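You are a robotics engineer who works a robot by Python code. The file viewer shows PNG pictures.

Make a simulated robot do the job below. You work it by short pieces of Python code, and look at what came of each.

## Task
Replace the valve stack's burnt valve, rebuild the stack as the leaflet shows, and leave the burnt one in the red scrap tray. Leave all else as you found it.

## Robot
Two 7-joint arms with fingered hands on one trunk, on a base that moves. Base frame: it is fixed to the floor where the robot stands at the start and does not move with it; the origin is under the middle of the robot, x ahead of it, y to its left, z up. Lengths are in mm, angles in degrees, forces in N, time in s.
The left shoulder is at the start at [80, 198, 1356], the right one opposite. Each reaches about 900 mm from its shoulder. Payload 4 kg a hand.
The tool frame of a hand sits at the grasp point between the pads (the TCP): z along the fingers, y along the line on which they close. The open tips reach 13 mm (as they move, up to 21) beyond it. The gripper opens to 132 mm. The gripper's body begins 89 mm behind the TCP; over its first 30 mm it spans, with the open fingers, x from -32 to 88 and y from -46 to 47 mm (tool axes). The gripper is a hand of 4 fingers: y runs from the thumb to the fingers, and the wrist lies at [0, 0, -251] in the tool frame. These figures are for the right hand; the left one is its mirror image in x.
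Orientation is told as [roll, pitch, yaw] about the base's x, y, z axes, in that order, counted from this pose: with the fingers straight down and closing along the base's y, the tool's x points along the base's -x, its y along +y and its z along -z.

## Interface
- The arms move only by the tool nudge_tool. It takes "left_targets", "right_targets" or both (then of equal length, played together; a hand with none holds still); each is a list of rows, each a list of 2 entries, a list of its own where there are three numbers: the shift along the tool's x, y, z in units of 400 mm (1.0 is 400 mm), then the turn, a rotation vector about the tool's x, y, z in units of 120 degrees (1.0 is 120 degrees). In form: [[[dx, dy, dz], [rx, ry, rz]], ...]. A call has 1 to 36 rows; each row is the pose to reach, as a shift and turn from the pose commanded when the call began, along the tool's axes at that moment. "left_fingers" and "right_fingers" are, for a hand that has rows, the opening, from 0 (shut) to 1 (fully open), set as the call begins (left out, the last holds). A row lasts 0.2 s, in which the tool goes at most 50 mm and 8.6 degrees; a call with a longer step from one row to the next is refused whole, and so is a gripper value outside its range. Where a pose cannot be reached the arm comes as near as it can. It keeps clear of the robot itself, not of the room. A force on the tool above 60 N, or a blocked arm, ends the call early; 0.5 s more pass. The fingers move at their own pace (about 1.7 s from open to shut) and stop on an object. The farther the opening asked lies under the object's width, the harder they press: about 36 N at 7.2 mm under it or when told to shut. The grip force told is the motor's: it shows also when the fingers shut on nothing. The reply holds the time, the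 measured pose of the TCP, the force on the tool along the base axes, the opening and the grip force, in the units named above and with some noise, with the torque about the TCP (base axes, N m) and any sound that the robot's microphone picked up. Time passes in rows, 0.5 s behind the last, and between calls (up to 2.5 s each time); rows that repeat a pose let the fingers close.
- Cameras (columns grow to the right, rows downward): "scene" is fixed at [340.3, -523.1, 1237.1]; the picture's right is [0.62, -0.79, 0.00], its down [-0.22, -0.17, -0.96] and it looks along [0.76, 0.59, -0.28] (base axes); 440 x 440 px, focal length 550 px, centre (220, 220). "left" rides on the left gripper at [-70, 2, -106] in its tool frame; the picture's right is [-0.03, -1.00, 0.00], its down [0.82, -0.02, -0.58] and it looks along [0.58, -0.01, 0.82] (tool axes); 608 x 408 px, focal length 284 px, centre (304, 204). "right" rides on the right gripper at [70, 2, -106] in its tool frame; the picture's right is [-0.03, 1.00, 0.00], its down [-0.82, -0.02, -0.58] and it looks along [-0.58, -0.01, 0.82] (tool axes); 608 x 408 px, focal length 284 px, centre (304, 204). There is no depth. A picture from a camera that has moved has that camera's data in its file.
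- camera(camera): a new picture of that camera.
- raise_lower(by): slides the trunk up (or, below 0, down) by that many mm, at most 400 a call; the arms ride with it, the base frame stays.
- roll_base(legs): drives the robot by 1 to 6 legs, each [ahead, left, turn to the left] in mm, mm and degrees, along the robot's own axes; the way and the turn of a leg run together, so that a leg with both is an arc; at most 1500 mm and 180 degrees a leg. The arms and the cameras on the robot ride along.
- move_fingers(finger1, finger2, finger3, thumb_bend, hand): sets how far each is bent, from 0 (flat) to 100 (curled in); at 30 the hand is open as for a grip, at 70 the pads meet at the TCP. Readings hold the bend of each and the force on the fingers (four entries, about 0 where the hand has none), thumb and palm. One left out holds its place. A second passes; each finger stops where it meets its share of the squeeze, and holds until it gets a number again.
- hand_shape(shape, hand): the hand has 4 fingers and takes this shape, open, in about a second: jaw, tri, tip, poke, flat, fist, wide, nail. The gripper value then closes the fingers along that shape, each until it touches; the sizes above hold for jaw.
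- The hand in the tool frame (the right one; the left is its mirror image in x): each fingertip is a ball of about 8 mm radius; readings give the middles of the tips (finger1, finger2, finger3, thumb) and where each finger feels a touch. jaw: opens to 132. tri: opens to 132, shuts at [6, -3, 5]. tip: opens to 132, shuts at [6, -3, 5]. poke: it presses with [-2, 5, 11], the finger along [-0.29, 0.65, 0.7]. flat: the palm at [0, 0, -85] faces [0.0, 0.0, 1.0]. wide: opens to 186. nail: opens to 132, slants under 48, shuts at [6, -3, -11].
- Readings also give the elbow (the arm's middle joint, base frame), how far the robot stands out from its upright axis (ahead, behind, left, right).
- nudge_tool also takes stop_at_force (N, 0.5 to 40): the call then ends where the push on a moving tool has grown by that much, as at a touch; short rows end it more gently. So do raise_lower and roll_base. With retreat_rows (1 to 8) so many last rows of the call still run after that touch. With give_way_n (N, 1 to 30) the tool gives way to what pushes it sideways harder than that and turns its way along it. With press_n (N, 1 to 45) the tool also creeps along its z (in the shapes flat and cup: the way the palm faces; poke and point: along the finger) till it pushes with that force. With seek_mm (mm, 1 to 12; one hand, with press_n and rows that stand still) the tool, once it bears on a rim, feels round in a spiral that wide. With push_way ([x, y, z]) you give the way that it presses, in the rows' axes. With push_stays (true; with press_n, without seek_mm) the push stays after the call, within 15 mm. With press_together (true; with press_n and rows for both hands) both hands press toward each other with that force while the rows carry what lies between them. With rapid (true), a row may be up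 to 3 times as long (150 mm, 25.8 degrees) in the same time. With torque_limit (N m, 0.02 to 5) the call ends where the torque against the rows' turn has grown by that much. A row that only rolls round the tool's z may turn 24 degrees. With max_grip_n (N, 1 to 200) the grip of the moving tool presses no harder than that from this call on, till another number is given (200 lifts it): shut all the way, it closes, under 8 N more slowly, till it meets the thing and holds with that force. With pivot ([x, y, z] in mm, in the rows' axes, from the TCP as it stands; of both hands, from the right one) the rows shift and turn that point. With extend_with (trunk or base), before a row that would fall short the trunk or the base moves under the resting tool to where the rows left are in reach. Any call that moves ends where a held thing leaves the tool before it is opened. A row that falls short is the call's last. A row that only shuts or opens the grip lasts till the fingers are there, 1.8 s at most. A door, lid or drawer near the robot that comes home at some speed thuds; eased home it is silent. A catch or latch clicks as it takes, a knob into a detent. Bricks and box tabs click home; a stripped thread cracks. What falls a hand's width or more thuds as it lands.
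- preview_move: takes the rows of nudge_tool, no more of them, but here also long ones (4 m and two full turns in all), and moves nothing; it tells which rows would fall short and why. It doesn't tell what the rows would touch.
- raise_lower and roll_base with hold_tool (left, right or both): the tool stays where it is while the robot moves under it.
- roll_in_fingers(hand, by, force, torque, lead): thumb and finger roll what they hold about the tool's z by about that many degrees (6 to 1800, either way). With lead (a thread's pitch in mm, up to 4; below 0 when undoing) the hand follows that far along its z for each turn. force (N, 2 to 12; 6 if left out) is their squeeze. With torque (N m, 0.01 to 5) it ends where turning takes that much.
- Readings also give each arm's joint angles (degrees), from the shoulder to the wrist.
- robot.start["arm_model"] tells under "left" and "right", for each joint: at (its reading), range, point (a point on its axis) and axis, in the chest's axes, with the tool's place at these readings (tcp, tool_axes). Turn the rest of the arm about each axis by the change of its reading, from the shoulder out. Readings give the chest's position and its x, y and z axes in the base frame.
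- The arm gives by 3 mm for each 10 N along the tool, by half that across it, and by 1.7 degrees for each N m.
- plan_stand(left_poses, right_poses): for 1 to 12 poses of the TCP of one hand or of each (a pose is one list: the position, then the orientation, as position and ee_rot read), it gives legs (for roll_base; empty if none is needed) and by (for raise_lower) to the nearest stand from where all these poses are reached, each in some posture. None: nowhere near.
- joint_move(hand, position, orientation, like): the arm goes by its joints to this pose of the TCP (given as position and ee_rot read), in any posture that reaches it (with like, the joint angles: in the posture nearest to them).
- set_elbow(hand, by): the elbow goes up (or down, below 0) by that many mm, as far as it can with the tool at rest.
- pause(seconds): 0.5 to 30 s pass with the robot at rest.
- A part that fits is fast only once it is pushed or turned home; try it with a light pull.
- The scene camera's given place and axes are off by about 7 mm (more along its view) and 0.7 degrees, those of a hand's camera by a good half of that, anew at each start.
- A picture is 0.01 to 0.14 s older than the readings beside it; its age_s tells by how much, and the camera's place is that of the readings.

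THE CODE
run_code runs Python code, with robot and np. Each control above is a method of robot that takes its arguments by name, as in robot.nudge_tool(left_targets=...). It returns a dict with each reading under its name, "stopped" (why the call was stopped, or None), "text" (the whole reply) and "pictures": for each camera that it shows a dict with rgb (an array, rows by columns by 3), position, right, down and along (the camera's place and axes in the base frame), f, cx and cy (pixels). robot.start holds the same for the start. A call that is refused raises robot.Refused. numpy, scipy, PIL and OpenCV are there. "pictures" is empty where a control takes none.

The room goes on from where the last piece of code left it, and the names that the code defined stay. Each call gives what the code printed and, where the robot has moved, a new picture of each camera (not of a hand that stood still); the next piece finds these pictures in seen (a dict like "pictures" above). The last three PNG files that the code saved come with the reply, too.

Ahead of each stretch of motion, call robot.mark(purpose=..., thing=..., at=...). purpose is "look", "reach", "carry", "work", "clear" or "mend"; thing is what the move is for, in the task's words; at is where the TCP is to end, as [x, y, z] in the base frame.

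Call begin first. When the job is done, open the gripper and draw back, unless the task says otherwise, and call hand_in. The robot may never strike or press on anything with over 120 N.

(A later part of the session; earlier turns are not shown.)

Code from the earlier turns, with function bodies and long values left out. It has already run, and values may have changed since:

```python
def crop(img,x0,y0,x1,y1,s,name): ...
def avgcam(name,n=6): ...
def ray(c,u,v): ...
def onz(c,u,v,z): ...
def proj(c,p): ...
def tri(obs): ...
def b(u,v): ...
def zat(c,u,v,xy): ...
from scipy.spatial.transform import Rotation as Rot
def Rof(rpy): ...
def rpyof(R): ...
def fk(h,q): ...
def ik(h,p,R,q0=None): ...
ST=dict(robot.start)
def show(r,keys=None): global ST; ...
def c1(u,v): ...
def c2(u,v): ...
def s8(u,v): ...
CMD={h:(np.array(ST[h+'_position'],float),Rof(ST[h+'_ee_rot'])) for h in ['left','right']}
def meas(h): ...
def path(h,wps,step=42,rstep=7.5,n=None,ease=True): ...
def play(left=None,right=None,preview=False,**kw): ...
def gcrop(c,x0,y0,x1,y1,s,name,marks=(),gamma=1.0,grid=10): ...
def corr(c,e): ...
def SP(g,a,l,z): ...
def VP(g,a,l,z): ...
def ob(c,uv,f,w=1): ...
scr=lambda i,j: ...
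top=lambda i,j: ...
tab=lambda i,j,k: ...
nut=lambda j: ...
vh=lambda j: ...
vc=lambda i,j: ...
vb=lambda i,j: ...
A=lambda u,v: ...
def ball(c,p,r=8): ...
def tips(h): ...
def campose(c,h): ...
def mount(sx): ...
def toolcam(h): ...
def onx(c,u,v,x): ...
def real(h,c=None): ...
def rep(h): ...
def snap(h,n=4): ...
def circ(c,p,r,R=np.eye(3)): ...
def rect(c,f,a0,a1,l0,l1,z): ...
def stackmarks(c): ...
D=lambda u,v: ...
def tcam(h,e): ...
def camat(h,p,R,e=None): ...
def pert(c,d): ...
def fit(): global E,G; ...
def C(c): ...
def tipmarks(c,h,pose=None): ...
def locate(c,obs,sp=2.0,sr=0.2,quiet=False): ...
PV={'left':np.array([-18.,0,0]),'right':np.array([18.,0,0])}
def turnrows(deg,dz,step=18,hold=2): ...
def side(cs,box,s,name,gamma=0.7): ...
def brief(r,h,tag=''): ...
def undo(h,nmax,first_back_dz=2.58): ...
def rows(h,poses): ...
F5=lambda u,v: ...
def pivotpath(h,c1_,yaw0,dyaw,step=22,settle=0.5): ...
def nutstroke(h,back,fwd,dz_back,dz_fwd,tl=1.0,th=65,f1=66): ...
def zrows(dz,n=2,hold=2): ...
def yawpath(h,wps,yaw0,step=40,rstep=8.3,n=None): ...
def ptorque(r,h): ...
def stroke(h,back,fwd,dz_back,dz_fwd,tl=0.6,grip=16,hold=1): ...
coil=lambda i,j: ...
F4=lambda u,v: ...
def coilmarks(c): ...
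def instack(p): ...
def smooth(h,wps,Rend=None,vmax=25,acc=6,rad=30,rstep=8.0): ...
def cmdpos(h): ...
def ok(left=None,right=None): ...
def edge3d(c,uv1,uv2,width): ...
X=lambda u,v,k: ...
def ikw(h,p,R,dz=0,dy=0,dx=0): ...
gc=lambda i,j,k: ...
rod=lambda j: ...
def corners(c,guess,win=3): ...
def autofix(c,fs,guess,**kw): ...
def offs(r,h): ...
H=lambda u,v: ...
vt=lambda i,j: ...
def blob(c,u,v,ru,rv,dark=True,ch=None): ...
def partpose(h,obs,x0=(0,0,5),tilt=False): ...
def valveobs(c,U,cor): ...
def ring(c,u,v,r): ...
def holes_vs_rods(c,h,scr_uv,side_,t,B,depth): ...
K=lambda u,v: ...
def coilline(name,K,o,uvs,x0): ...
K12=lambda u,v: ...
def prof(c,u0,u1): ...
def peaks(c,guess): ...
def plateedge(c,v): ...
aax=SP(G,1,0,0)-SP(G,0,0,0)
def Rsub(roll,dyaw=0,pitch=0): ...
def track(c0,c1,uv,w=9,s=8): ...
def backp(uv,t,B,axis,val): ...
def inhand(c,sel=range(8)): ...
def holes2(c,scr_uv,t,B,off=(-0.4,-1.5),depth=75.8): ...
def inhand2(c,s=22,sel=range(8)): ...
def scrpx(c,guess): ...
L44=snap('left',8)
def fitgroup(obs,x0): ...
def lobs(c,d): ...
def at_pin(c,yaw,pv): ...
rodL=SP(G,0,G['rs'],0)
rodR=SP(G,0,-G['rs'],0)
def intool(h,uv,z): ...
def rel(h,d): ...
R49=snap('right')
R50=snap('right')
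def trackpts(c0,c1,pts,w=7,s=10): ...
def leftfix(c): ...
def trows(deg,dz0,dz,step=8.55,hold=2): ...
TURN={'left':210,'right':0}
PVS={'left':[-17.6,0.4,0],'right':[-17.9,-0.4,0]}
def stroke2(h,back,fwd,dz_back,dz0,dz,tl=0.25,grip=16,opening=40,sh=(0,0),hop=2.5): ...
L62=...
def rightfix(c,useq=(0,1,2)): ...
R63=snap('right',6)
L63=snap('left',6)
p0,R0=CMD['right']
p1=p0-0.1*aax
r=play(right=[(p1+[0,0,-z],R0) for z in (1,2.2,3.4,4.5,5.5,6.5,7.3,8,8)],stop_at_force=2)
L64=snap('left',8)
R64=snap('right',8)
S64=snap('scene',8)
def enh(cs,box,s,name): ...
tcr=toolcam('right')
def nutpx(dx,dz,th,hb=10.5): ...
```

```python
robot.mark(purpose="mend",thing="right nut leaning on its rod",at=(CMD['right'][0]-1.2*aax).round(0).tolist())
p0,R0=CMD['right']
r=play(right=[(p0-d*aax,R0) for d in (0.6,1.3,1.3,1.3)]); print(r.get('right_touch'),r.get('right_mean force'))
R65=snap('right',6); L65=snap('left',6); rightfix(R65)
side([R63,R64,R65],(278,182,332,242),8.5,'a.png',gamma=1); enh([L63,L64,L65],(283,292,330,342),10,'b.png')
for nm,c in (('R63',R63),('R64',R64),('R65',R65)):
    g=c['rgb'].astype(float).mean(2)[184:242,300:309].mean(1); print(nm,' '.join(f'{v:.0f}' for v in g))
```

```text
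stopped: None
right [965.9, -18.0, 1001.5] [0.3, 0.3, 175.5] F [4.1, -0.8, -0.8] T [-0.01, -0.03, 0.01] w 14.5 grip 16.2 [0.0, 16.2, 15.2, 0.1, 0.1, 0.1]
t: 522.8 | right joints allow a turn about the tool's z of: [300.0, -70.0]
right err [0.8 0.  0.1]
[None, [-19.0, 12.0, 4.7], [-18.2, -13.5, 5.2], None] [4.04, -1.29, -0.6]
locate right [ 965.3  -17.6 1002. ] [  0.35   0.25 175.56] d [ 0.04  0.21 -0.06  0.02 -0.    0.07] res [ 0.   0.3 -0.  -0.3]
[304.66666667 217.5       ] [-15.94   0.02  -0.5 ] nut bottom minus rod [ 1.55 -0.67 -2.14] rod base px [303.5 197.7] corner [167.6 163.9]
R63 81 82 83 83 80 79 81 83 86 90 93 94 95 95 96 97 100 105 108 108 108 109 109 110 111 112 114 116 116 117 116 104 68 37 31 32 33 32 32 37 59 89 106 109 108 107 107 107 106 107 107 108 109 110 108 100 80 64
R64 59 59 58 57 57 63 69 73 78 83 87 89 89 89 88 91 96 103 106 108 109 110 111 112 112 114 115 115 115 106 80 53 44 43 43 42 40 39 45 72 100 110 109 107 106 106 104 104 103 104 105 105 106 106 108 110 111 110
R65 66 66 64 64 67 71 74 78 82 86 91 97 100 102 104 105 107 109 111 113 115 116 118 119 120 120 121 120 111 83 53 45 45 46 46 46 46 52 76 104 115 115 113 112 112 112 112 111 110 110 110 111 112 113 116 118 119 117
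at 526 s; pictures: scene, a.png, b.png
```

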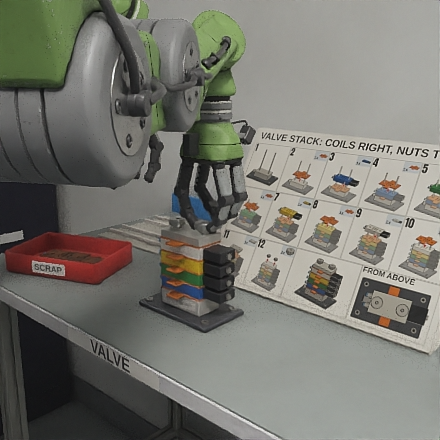

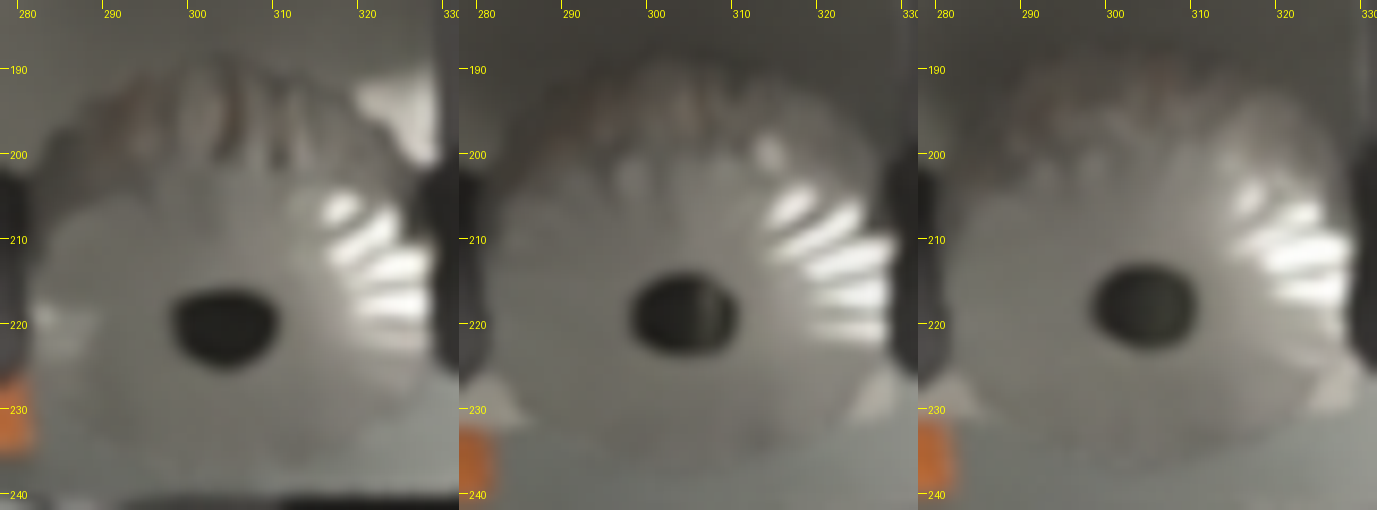

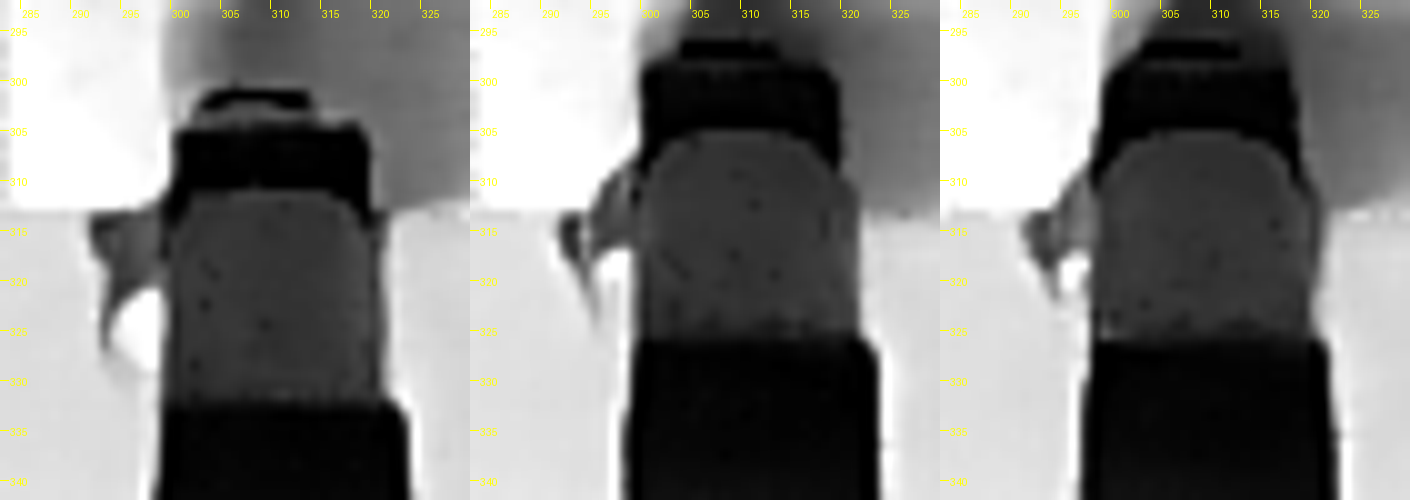

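```python
robot.mark(purpose="work",thing="right nut",at=at_pin(rodR+[0,0,999],-30,PV['right'])[0].round(0).tolist())
PVS['right']=[-17.8,-0.5,0]
Rn=Rof(ST['right_ee_rot']); sh=Rn.T@np.array([1.55,-0.45,0])
rw=[[[0,0,0],[0,0,0]]]+trows(205,1.0,0.6)
for i,q in enumerate(rw): q[0][0]=float(sh[0]/400); q[0][1]=float(sh[1]/400)
r=robot.nudge_tool(right_targets=rw,pivot=PVS['right'],torque_limit=0.25); brief(r,'right','turn'); print(round(ptorque(r,'right'),3),r.get('right_touch'),r['right_finger forces'])
TURN['right']=205
R66=snap('right',4); L66=snap('left',4)
gcrop(R66,150,60,480,330,3,'a.png',gamma=0.8); gcrop(L66,270,255,350,350,10,'b.png',gamma=0.8)
```

```text
turn t 532.5 None [933.1, -6.1, 1001.0] [-0.2, -0.1, -29.2] F [-0.9, 2.01, -0.21] Tz 0.03 ff 0.0 0.0 tips [18.7, 4.1, 1.3] [19.5, -6.7, 1.9] j7 78.4
0.006 [None, [-19.3, 12.5, 4.5], [-18.5, -12.8, 4.7], None] [0.0, 17.1, 15.1, 0.0, 0.0, 0.0]
at 535 s; pictures: scene, right, a.png, b.png
```

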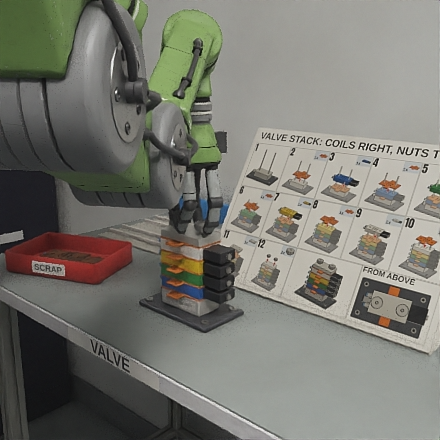

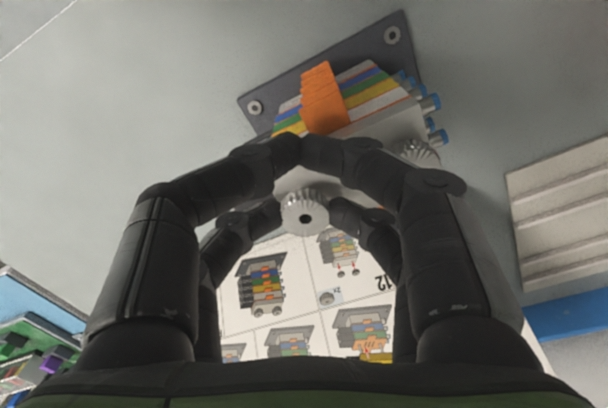

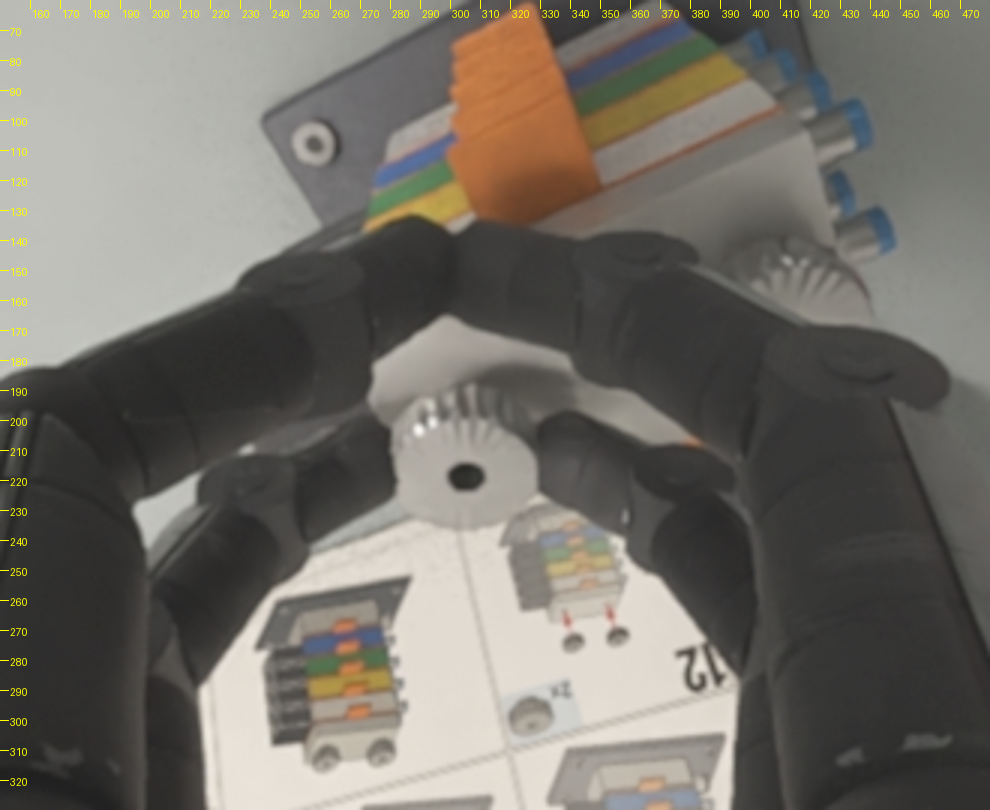

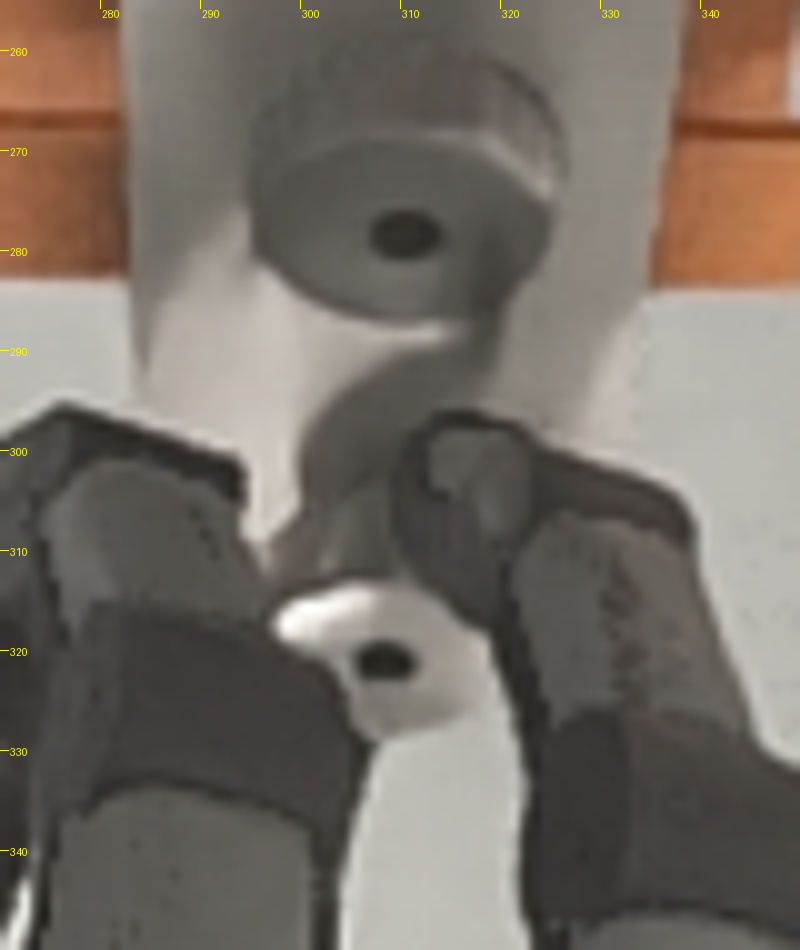

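```python
L66['d']=L62['d'].copy(); print('right nut top',zat(C(L66),308.4,321.2,rodR[:2]),'left',zat(C(L66),310.4,278.4,rodL[:2]))
gcrop(R49,140,110,480,300,3.6,'a.png',gamma=0.65); gcrop(R50,140,110,480,300,3.6,'b.png',gamma=0.65)
gcrop(L44,240,290,390,408,7,'c.png',gamma=0.55)
```

```text
right nut top [ 948.2210909   -15.6999716  1000.15800744] left [952.28292319  39.98935959 996.544912  ]
at 535 s; pictures: a.png, b.png, c.png
```

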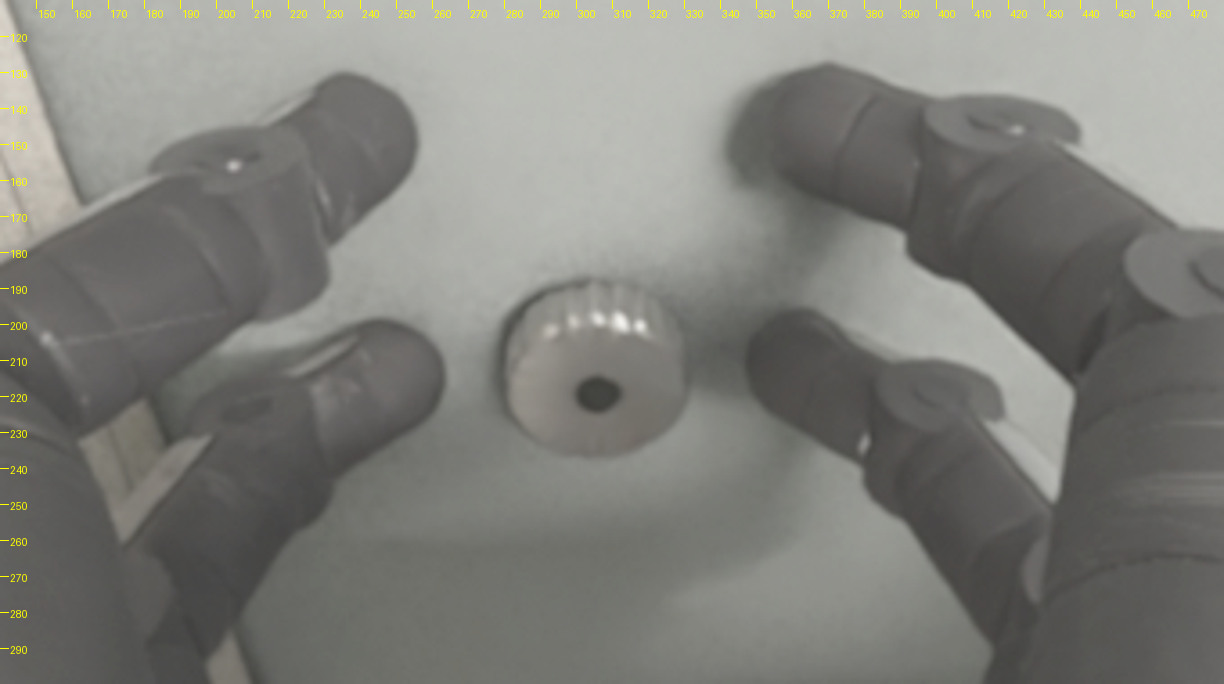

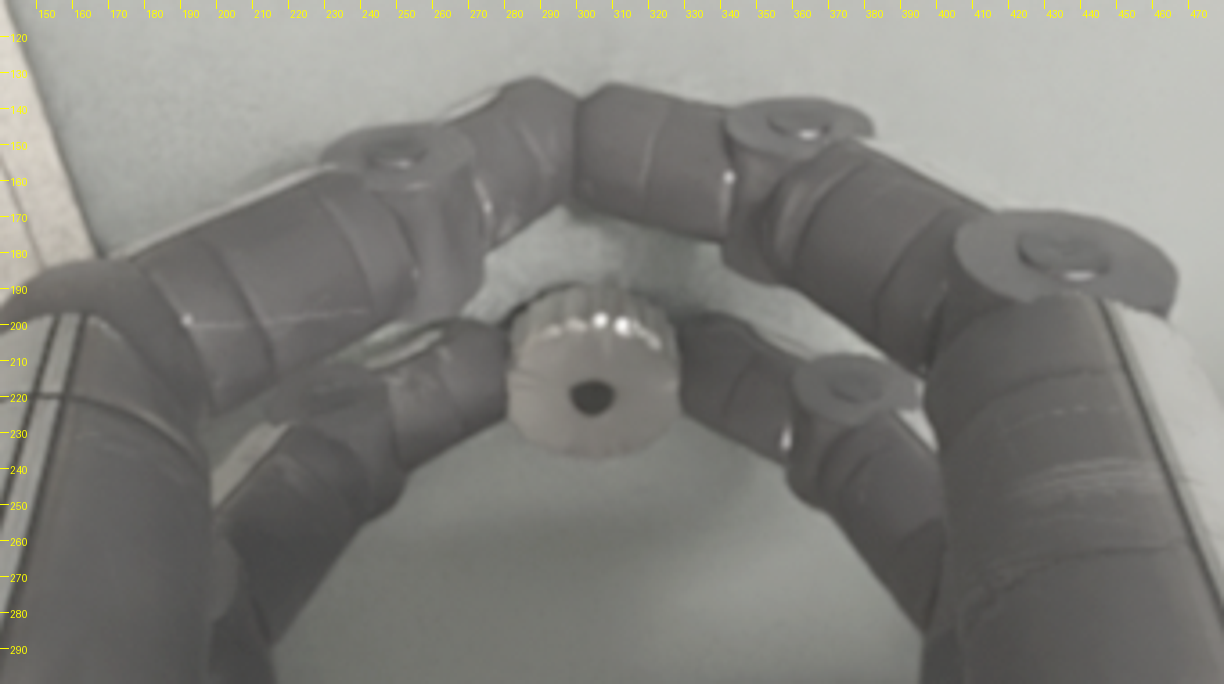

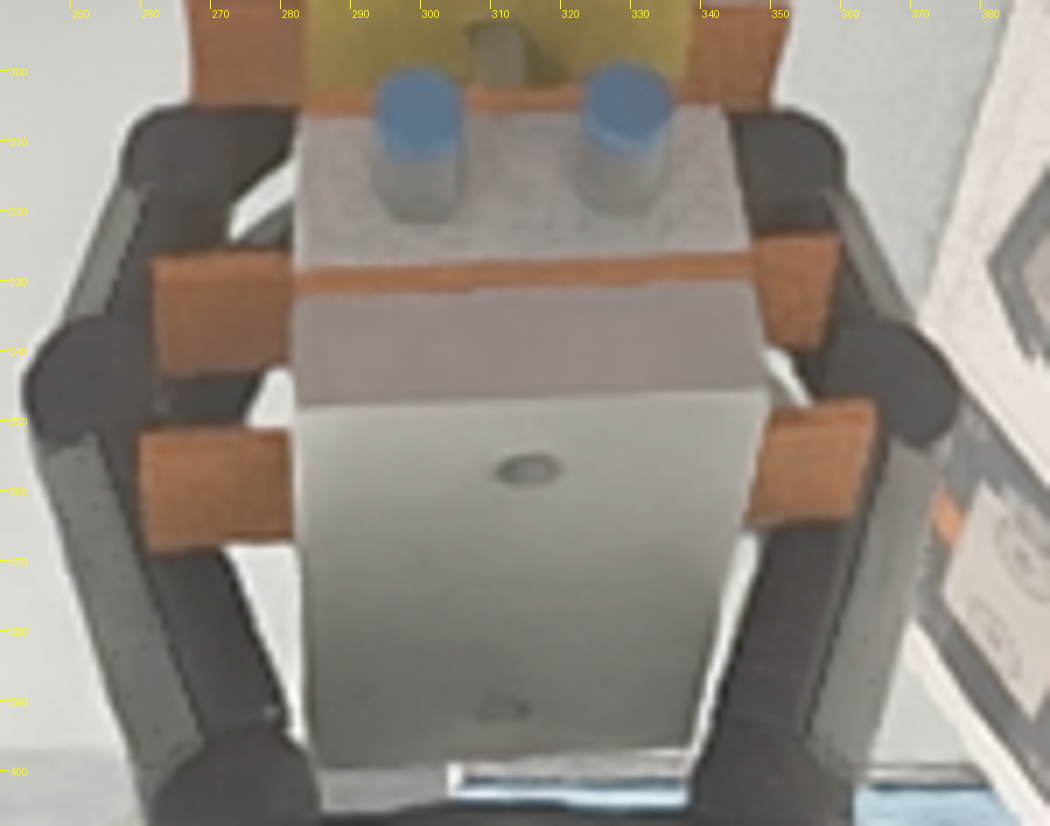

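```python
def onx(uv,x):
    tc=tcr; d=tc['along']+tc['right']*(uv[0]-tc['cx'])/tc['f']+tc['down']*(uv[1]-tc['cy'])/tc['f']
    return tc['position']+d*(x-tc['position'][0])/d[0]
for nm,a,b,x in (('open idle',(203,154),(418,145),27),('open pinch',(208,223),(401,219),-9),('shut idle',(251,153),(362,145),27),('shut pinch',(230,220),(377,217),-9),('shut idle 2',(168,191),(436,181),28)):
    print(nm,onx(a,x).round(1),onx(b,x).round(1))
print('disc width',(onx((440,146),27)-onx((397,143),27)).round(1))
```

```text
open idle [ 27.  -36.7 -15.5] [ 27.   43.8 -12.8]
open pinch [ -9.  -44.  -11.8] [ -9.   43.7 -12. ]
shut idle [ 27.  -18.6 -15.8] [ 27.   23.1 -11.4]
shut pinch [ -9.  -34.3 -10. ] [ -9.   33.3 -10.2]
shut idle 2 [ 28.  -38.8 -42.5] [ 28.   39.9 -40.6]
disc width [-0.  14.9 -3.8]
at 535 s; pictures: none, as the robot has not moved
```

```python
def gap(yaw,op,tcpz):
    R=Rof([0,0,yaw]); ty=op/2+8; ky=ty+14.3; best=99
    for x in (0,36):
        for s in (1,-1):
            for f in np.linspace(0,1,12):
                q=rodR+[0,0,tcpz]+R@np.array([x,s*(ty+(ky-ty)*f),5-16.8*f])
                dr=max(0,np.hypot(*(q-rodL)[:2])-13); dz=max(0,q[2]-996.7)
                best=min(best,np.hypot(dr,dz)-(8+0.8*f))
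    return best
for op in (36,40):
  for z in (1001.5,1000,998.5):
    print(op,z,[(y,round(gap(y,op,z),1)) for y in (-40,-35,-29,-24,-18,-4,176,190,196,201,206)])
```

```text
36 1001.5 [(-40, np.float64(-3.2)), (-35, np.float64(-0.3)), (-29, np.float64(3.4)), (-24, np.float64(6.9)), (-18, np.float64(6.0)), (-4, np.float64(4.3)), (176, np.float64(4.3)), (190, np.float64(6.2)), (196, np.float64(6.5)), (201, np.float64(3.1)), (206, np.float64(-0.0))]
36 1000 [(-40, np.float64(-4.2)), (-35, np.float64(-1.4)), (-29, np.float64(2.5)), (-24, np.float64(6.0)), (-18, np.float64(5.2)), (-4, np.float64(3.3)), (176, np.float64(3.3)), (190, np.float64(5.3)), (196, np.float64(5.7)), (201, np.float64(2.2)), (206, np.float64(-1.0))]
36 998.5 [(-40, np.float64(-5.1)), (-35, np.float64(-2.3)), (-29, np.float64(1.6)), (-24, np.float64(5.2)), (-18, np.float64(4.2)), (-4, np.float64(2.3)), (176, np.float64(2.3)), (190, np.float64(4.4)), (196, np.float64(4.8)), (201, np.float64(1.3)), (206, np.float64(-2.0))]
40 1001.5 [(-40, np.float64(-4.6)), (-35, np.float64(-1.8)), (-29, np.float64(2.1)), (-24, np.float64(5.7)), (-18, np.float64(4.7)), (-4, np.float64(2.8)), (176, np.float64(2.8)), (190, np.float64(4.9)), (196, np.float64(5.3)), (201, np.float64(1.8)), (206, np.float64(-1.5))]
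40 1000 [(-40, np.float64(-5.7)), (-35, np.float64(-2.7)), (-29, np.float64(1.2)), (-24, np.float64(4.8)), (-18, np.float64(3.8)), (-4, np.float64(1.8)), (176, np.float64(1.8)), (190, np.float64(4.0)), (196, np.float64(4.5)), (201, np.float64(0.9)), (206, np.float64(-2.4))]
40 998.5 [(-40, np.float64(-6.6)), (-35, np.float64(-3.7)), (-29, np.float64(0.4)), (-24, np.float64(4.0)), (-18, np.float64(3.0)), (-4, np.float64(0.8)), (176, np.float64(0.8)), (190, np.float64(3.1)), (196, np.float64(3.7)), (201, np.float64(0.0)), (206, np.float64(-3.4))]
at 535 s; pictures: none, as the robot has not moved
```

```python
def nz():
    c=snap('left',3); c['d']=L62['d'].copy(); return c
for i in range(2):
    r=stroke2('right',225 if i==0 else 220,220,-0.3 if i==0 else 0,0.3 if i==0 else 0,0.61,tl=0.22,opening=37,hop=0,sh=(0.25,0.2) if i==0 else (0,0))
    if r['stopped'] or r['right_finger forces'][1]<6 or np.linalg.norm(r['right_contact_force'])>8 or abs(ptorque(r,'right'))>0.12: break
    TURN['right']+=220
print(TURN)
L67=nz(); R67=snap('right',3)
side([L66,L67],(285,265,335,335),10,'b.png',gamma=0.8); side([R66,R67],(270,175,340,245),8,'a.png',gamma=0.9)
```

```text
back t 540.6 None [965.1, -12.1, 999.3] [0.2, 0.2, -164.1] F [0.7, -0.5, -0.4] Tz 0.02 ff 0.0 0.0 tips [18.0, 26.3, 5.0] [19.0, -25.7, 5.1] j7 -123.8
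turn t 551.5 None [933.3, -7.9, 999.2] [-0.3, -0.1, -24.4] F [2.0, 0.6, -4.0] Tz 0.03 ff 0.0 0.0 tips [18.4, 4.3, -1.0] [18.3, -8.2, 0.8] j7 73.7
   torque 0.005 [None, [-18.3, 11.6, 4.8], [-18.4, -13.5, 4.1], None] [0.0, 13.8, 12.7, 0.1, 0.0, 0.0]
back t 555.4 None [966.5, -11.2, 1000.0] [0.2, 0.2, -164.2] F [0.6, 0.4, -0.4] Tz -0.01 ff 0.0 0.0 tips [17.8, 26.0, 4.7] [18.3, -26.1, 5.1] j7 -122.5
turn t 566.8 None [930.9, -8.0, 997.6] [-0.1, 0.1, -24.4] F [-1.7, 0.3, -2.0] Tz 0.01 ff 0.1 0.0 tips [17.7, 2.5, -0.8] [17.7, -9.0, 1.7] j7 77.8
   torque 0.018 [None, [-16.8, 11.7, 4.6], [-19.2, -12.7, 5.7], None] [0.1, 13.5, 14.2, 0.0, 0.0, 0.1]
{'left': 1330, 'right': 645}
at 569 s; pictures: scene, right, b.png, a.png
```

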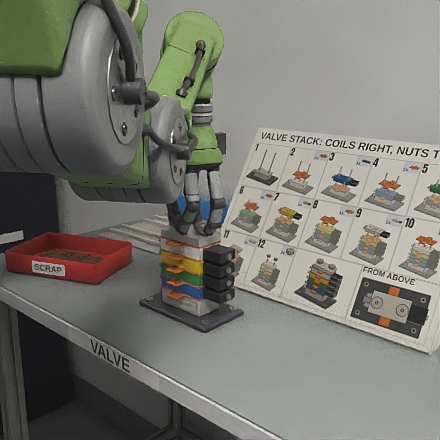

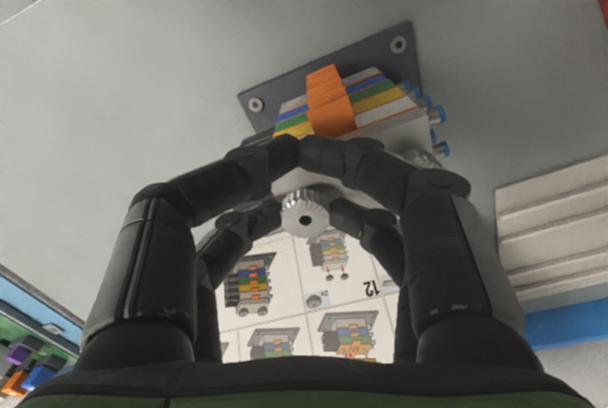

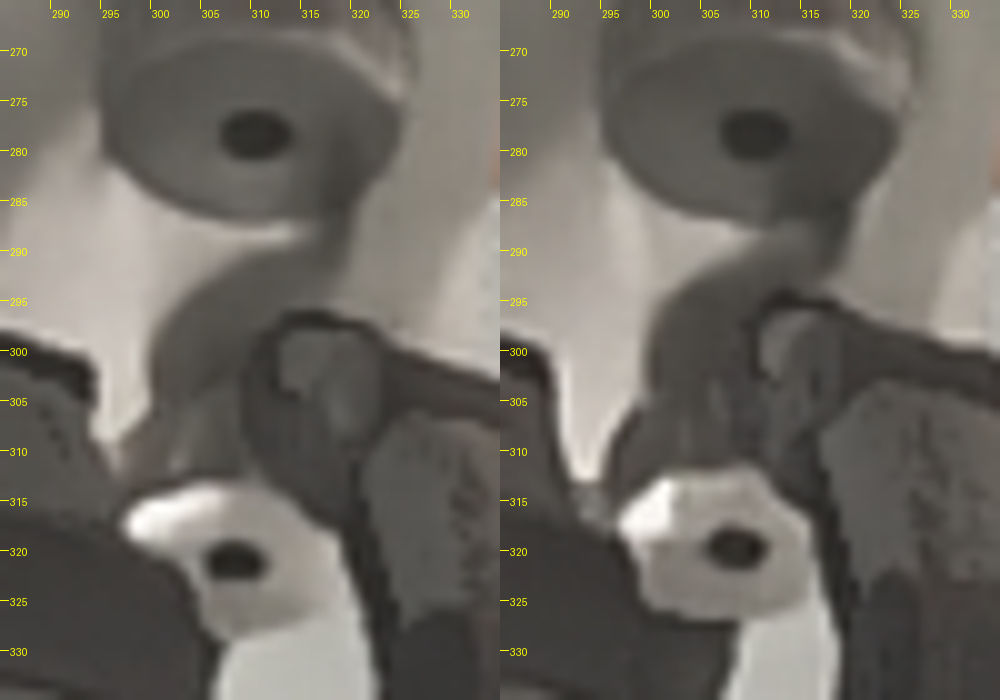

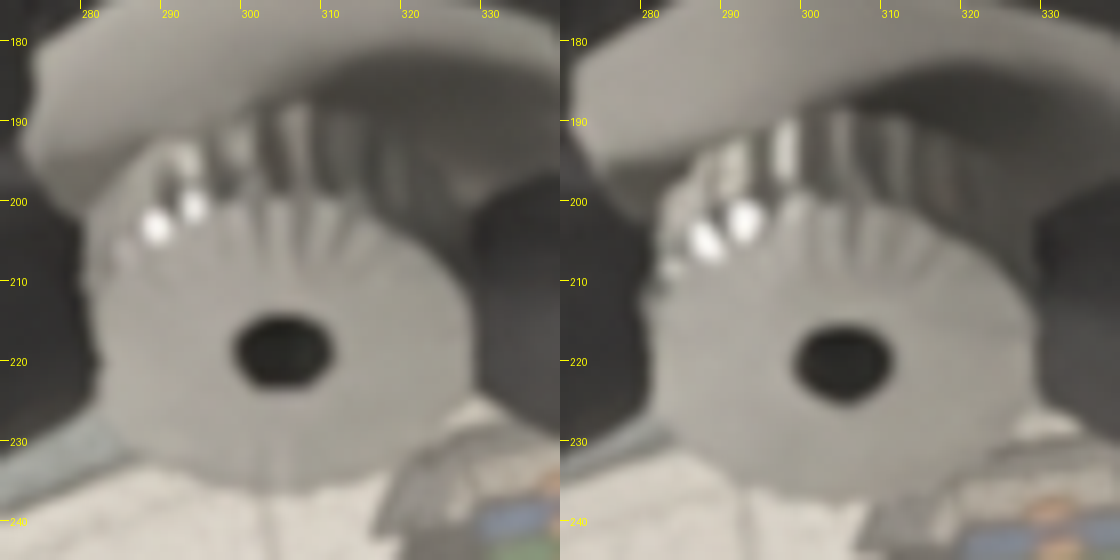

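```python
for i in range(3):
    r=stroke2('right',220,220,-1.0 if i==0 else 0,0,0.61,tl=0.2,opening=37,hop=0)
    if r['stopped'] or r['right_finger forces'][1]<6 or np.linalg.norm(r['right_contact_force'])>8 or abs(ptorque(r,'right'))>0.1: break
    TURN['right']+=220
print(TURN)
L68=nz(); R68=snap('right',3)
side([L67,L68],(285,265,335,335),10,'b.png',gamma=0.8); side([R67,R68],(270,175,340,245),8,'a.png',gamma=0.9)
```

```text
back t 574.2 None [967.1, -12.3, 998.8] [0.3, -0.1, -164.4] F [0.4, -0.3, 0.8] Tz -0.01 ff 0.0 0.0 tips [18.4, 26.8, 6.1] [18.3, -25.5, 5.8] j7 -122.5
turn t 585.2 None [932.5, -7.1, 997.8] [-0.1, 0.0, -24.4] F [-1.0, -2.1, -2.9] Tz 0.0 ff 0.1 0.0 tips [18.9, 3.6, -1.3] [18.4, -8.2, 0.8] j7 74.6
   torque 0.042 [None, [-18.5, 12.1, 4.1], [-20.0, -14.9, 3.7], None] [0.1, 12.4, 14.3, 0.1, 0.0, 0.0]
back t 588.8 None [966.6, -11.2, 999.4] [0.4, -0.1, -164.3] F [0.2, 0.1, 0.4] Tz 0.02 ff 0.0 0.1 tips [17.6, 26.1, 5.2] [17.5, -26.7, 4.0] j7 -123.9
turn t 599.6 None [932.1, -8.1, 998.2] [-0.2, -0.2, -24.1] F [0.5, -0.4, -1.1] Tz 0.04 ff 0.0 0.1 tips [17.5, 3.6, -1.5] [17.4, -7.7, 1.6] j7 73.5
   torque 0.043 [None, [-18.1, 12.7, 3.7], [-18.9, -12.9, 4.5], None] [0.0, 13.2, 14.0, 0.0, 0.1, 0.0]
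back t 603.3 None [965.4, -11.5, 997.3] [0.1, 0.1, -164.1] F [1.2, 0.4, -0.2] Tz 0.0 ff 0.0 0.0 tips [18.2, 25.3, 5.1] [18.1, -26.7, 5.1] j7 -124.4
turn t 614.6 None [933.9, -9.0, 996.1] [-0.3, -0.3, -24.2] F [4.7, -2.0, -1.6] Tz 0.03 ff 0.1 0.0 tips [17.8, 2.7, -0.9] [18.2, -9.1, 0.6] j7 71.3
   torque 0.028 [None, [-17.1, 13.1, 4.5], [-16.7, -12.6, 5.3], None] [0.1, 14.3, 14.6, 0.1, 0.0, 0.0]
{'left': 1330, 'right': 1305}
at 616 s; pictures: scene, b.png, a.png
```

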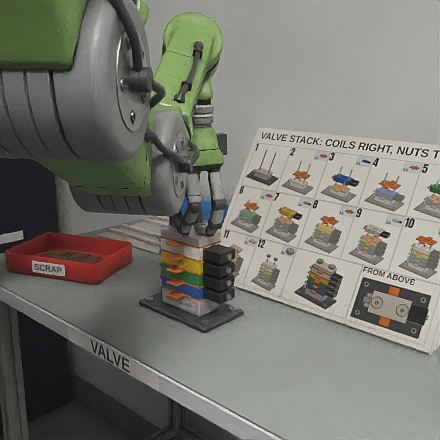

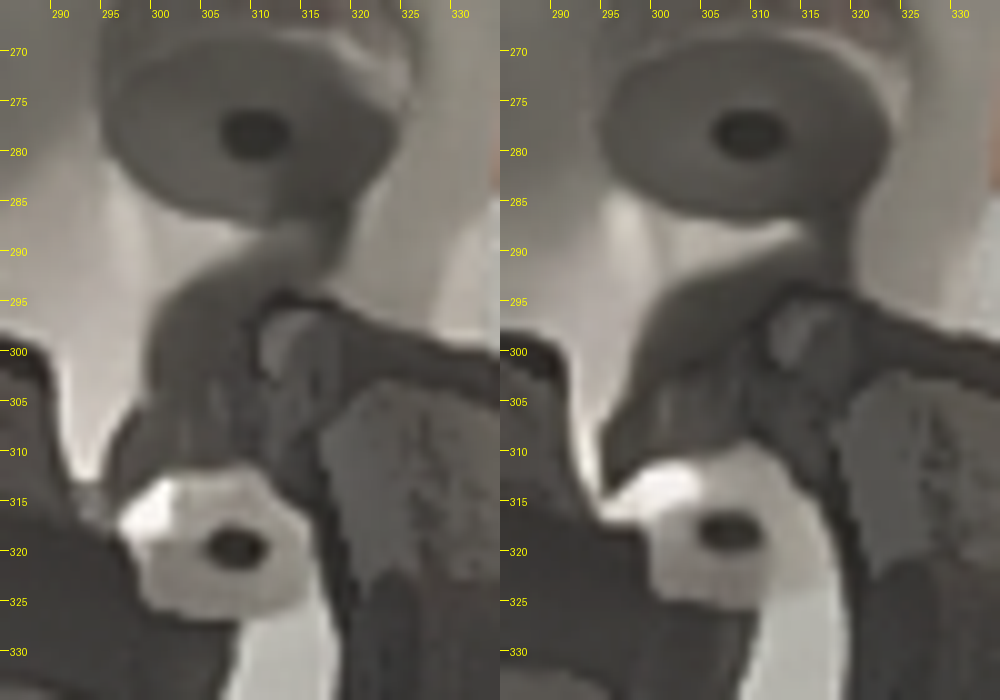

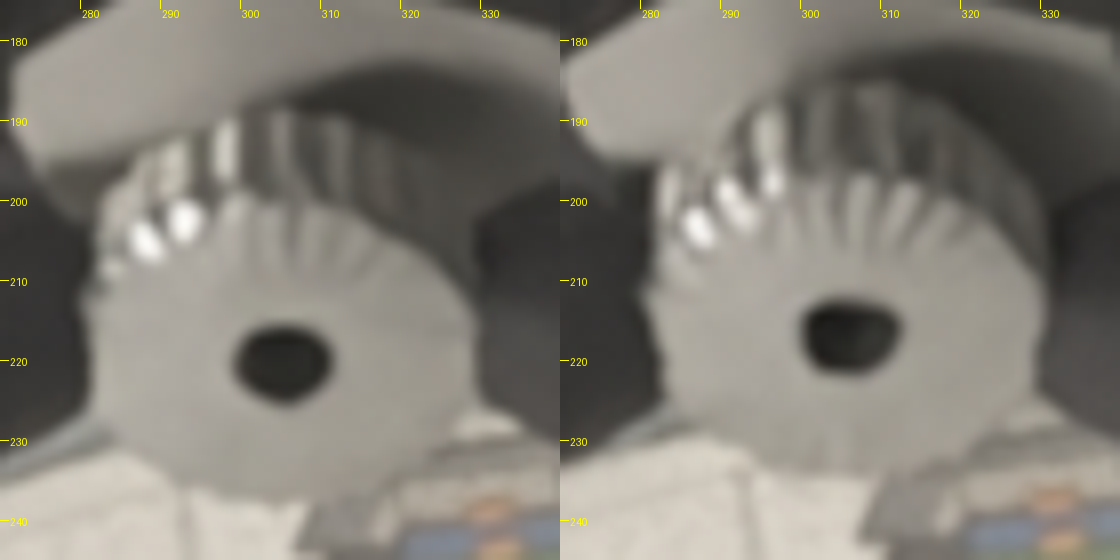

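```python
r=stroke2('right',220,220,0,0,0.5,tl=0.3,grip=28,opening=37,hop=0)
print(r['text'][-200:])
L69=nz(); R69=snap('right',3)
side([L68,L69],(285,265,335,335),10,'b.png',gamma=0.8); side([R68,R69],(270,175,340,245),8,'a.png',gamma=0.9)
```

```text
back t 622.9 stopped in row 13 (right hand): the force on the tool passed its limit at 63 N (the readings are from after the stop); the commanded pose is now the measured one [980.7, -21.6, 1007.5] [0.7, 3.8, -177.8] F [0.8, 0.4, -0.2] Tz -0.02 ff 0.0 0.0 tips [18.5, 27.5, 5.4] [18.6, -26.2, 6.2] j7 -112.0
touch None
]
stops so far: 1, the hardest at 63 N
stopped in row 13 (right hand): the force on the tool passed its limit at 63 N (the readings are from after the stop); the commanded pose is now the measured one
at 623 s; hardest force stop 63 N; pictures: scene, right, left, b.png, a.png
```

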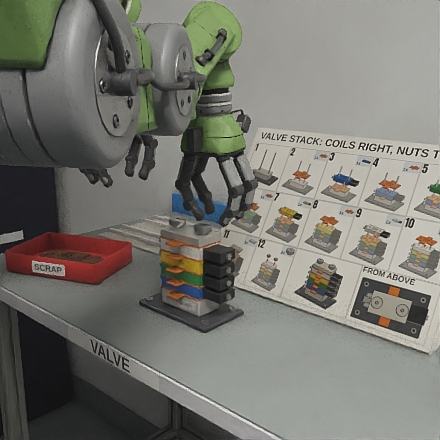

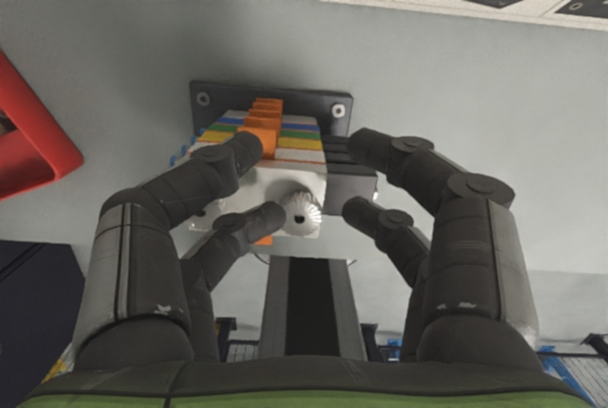

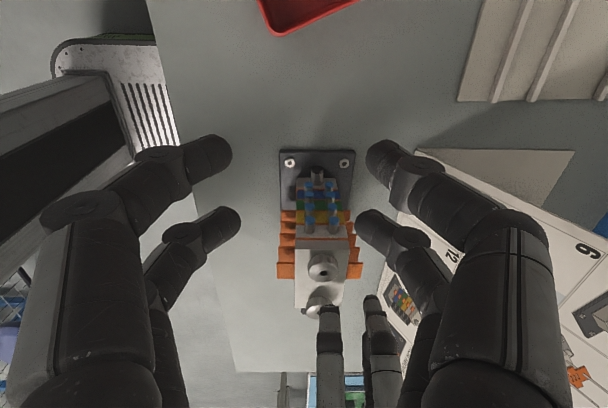

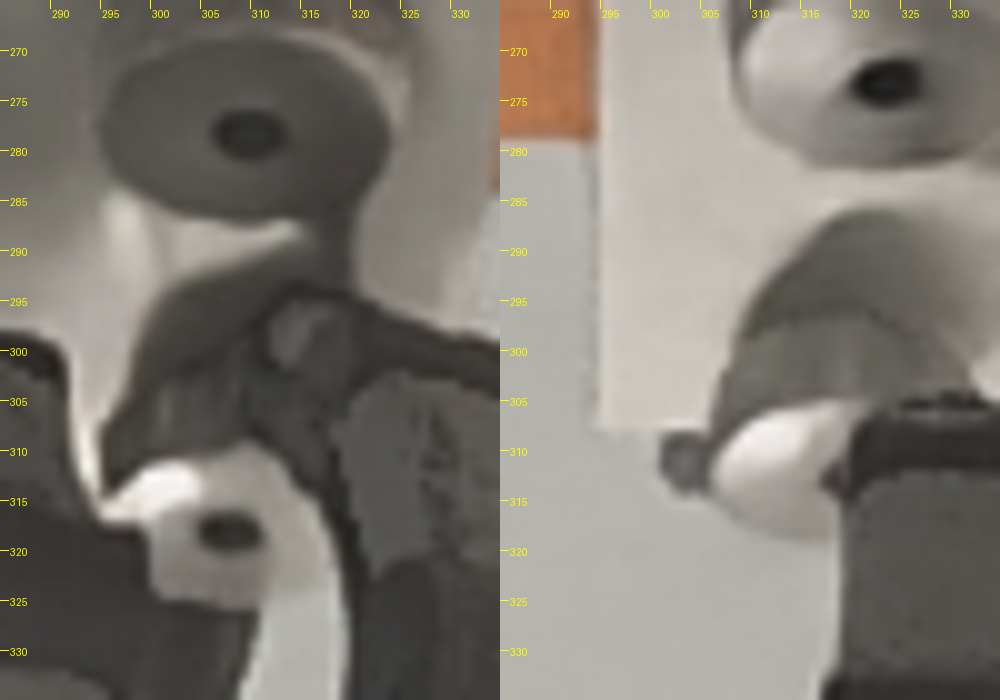

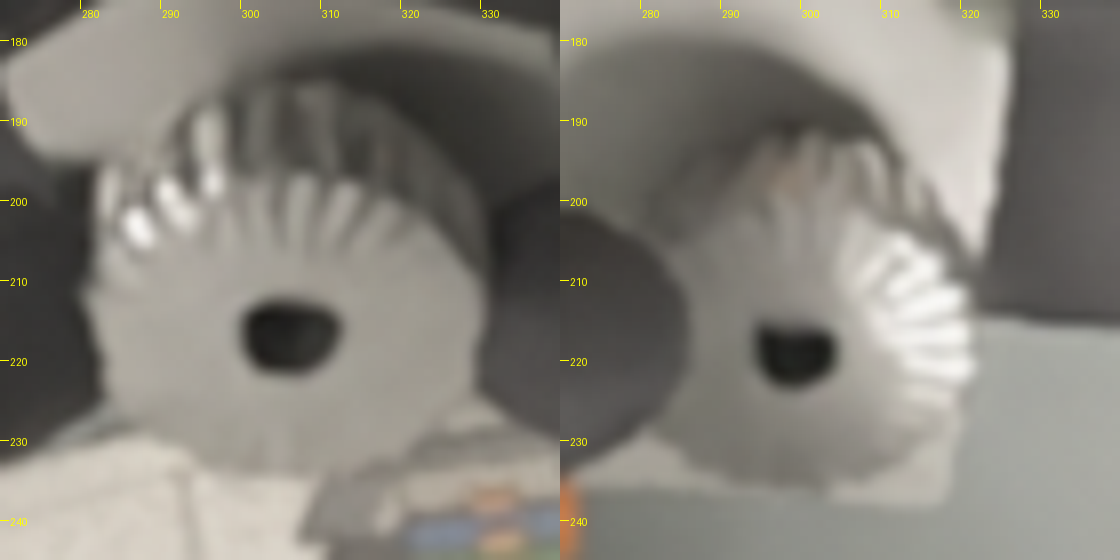

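```python
print(r['text'])
S69=snap('scene',6); gcrop(S69,135,195,265,340,6.5,'c.png',gamma=0.8)
gcrop(L69,260,140,400,340,5,'b.png',gamma=0.8); gcrop(R69,160,70,400,270,4.5,'a.png',gamma=0.8)
print(L68['position'],L69['position'])
```

```text
t: 622.9
left_position: [944.4, 155.1, 1052.6]
left_ee_rot: [-0.4, 0.2, 85.5]
left_contact_force: [1.2, 0.1, 0.1]
left_ft_torque: [-0.02, 0.04, 0.01]
left_width: 56.8
left_finger_force: 0.0
left_shape: tip
left_bend: [53.0, 53.0, 53.0, 53.0]
left_finger forces: [0.0, 0.1, 0.0, 0.0, 0.0, 0.0]
left_fingertips: [[-17.8, 35.7, 5.1], [18.1, 35.7, 5.8], [18.0, -36.2, 5.2], [-18.4, -35.6, 4.9]]
left_joint angles: [7.1, -8.0, 81.9, 43.8, 107.7, 162.2, -79.9]
left_elbow: [660.1, 140.1, 1189.4]
right_position: [980.7, -21.6, 1007.5]
right_ee_rot: [0.7, 3.8, -177.8]
right_contact_force: [0.8, 0.4, -0.2]
right_ft_torque: [-0.02, 0.04, -0.02]
right_width: 35.7
right_finger_force: 0.0
right_shape: jaw
right_bend: [59.0, 59.0, 62.0, 59.0]
right_finger forces: [0.0, 0.1, 0.0, 0.1, 0.0, 0.1]
right_fingertips: [[18.5, 27.5, 5.4], [-17.9, 26.0, 4.7], [-18.3, -20.6, 3.5], [18.6, -26.2, 6.2]]
right_joint angles: [-30.8, 22.8, 53.7, 28.7, 131.9, 128.2, -112.0]
right_elbow: [695.4, -150.6, 1211.0]
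right joints allow a turn about the tool's z of: [300.0, -60.0]
trunk travel left (down, up): [-779.0, 61.0]
robot x, y, heading: [418.8, -58.8, -3.8]
stands out: [644.0, 275.0, 345.0, 291.0]
chest position: [415.0, -57.2, 1369.8]
chest axes: [[0.9973, -0.0733, 0.0036], [0.0733, 0.9973, 0.0003], [-0.0037, 0.0, 1.0]]
stops so far: 1, the hardest at 63 N
stopped in row 13 (right hand): the force on the tool passed its limit at 63 N (the readings are from after the stop); the commanded pose is now the measured one
[ 955.53333333  225.8        1156.16666667] [ 949.1  225.2 1159.3]
at 623 s; pictures: c.png, b.png, a.png
```

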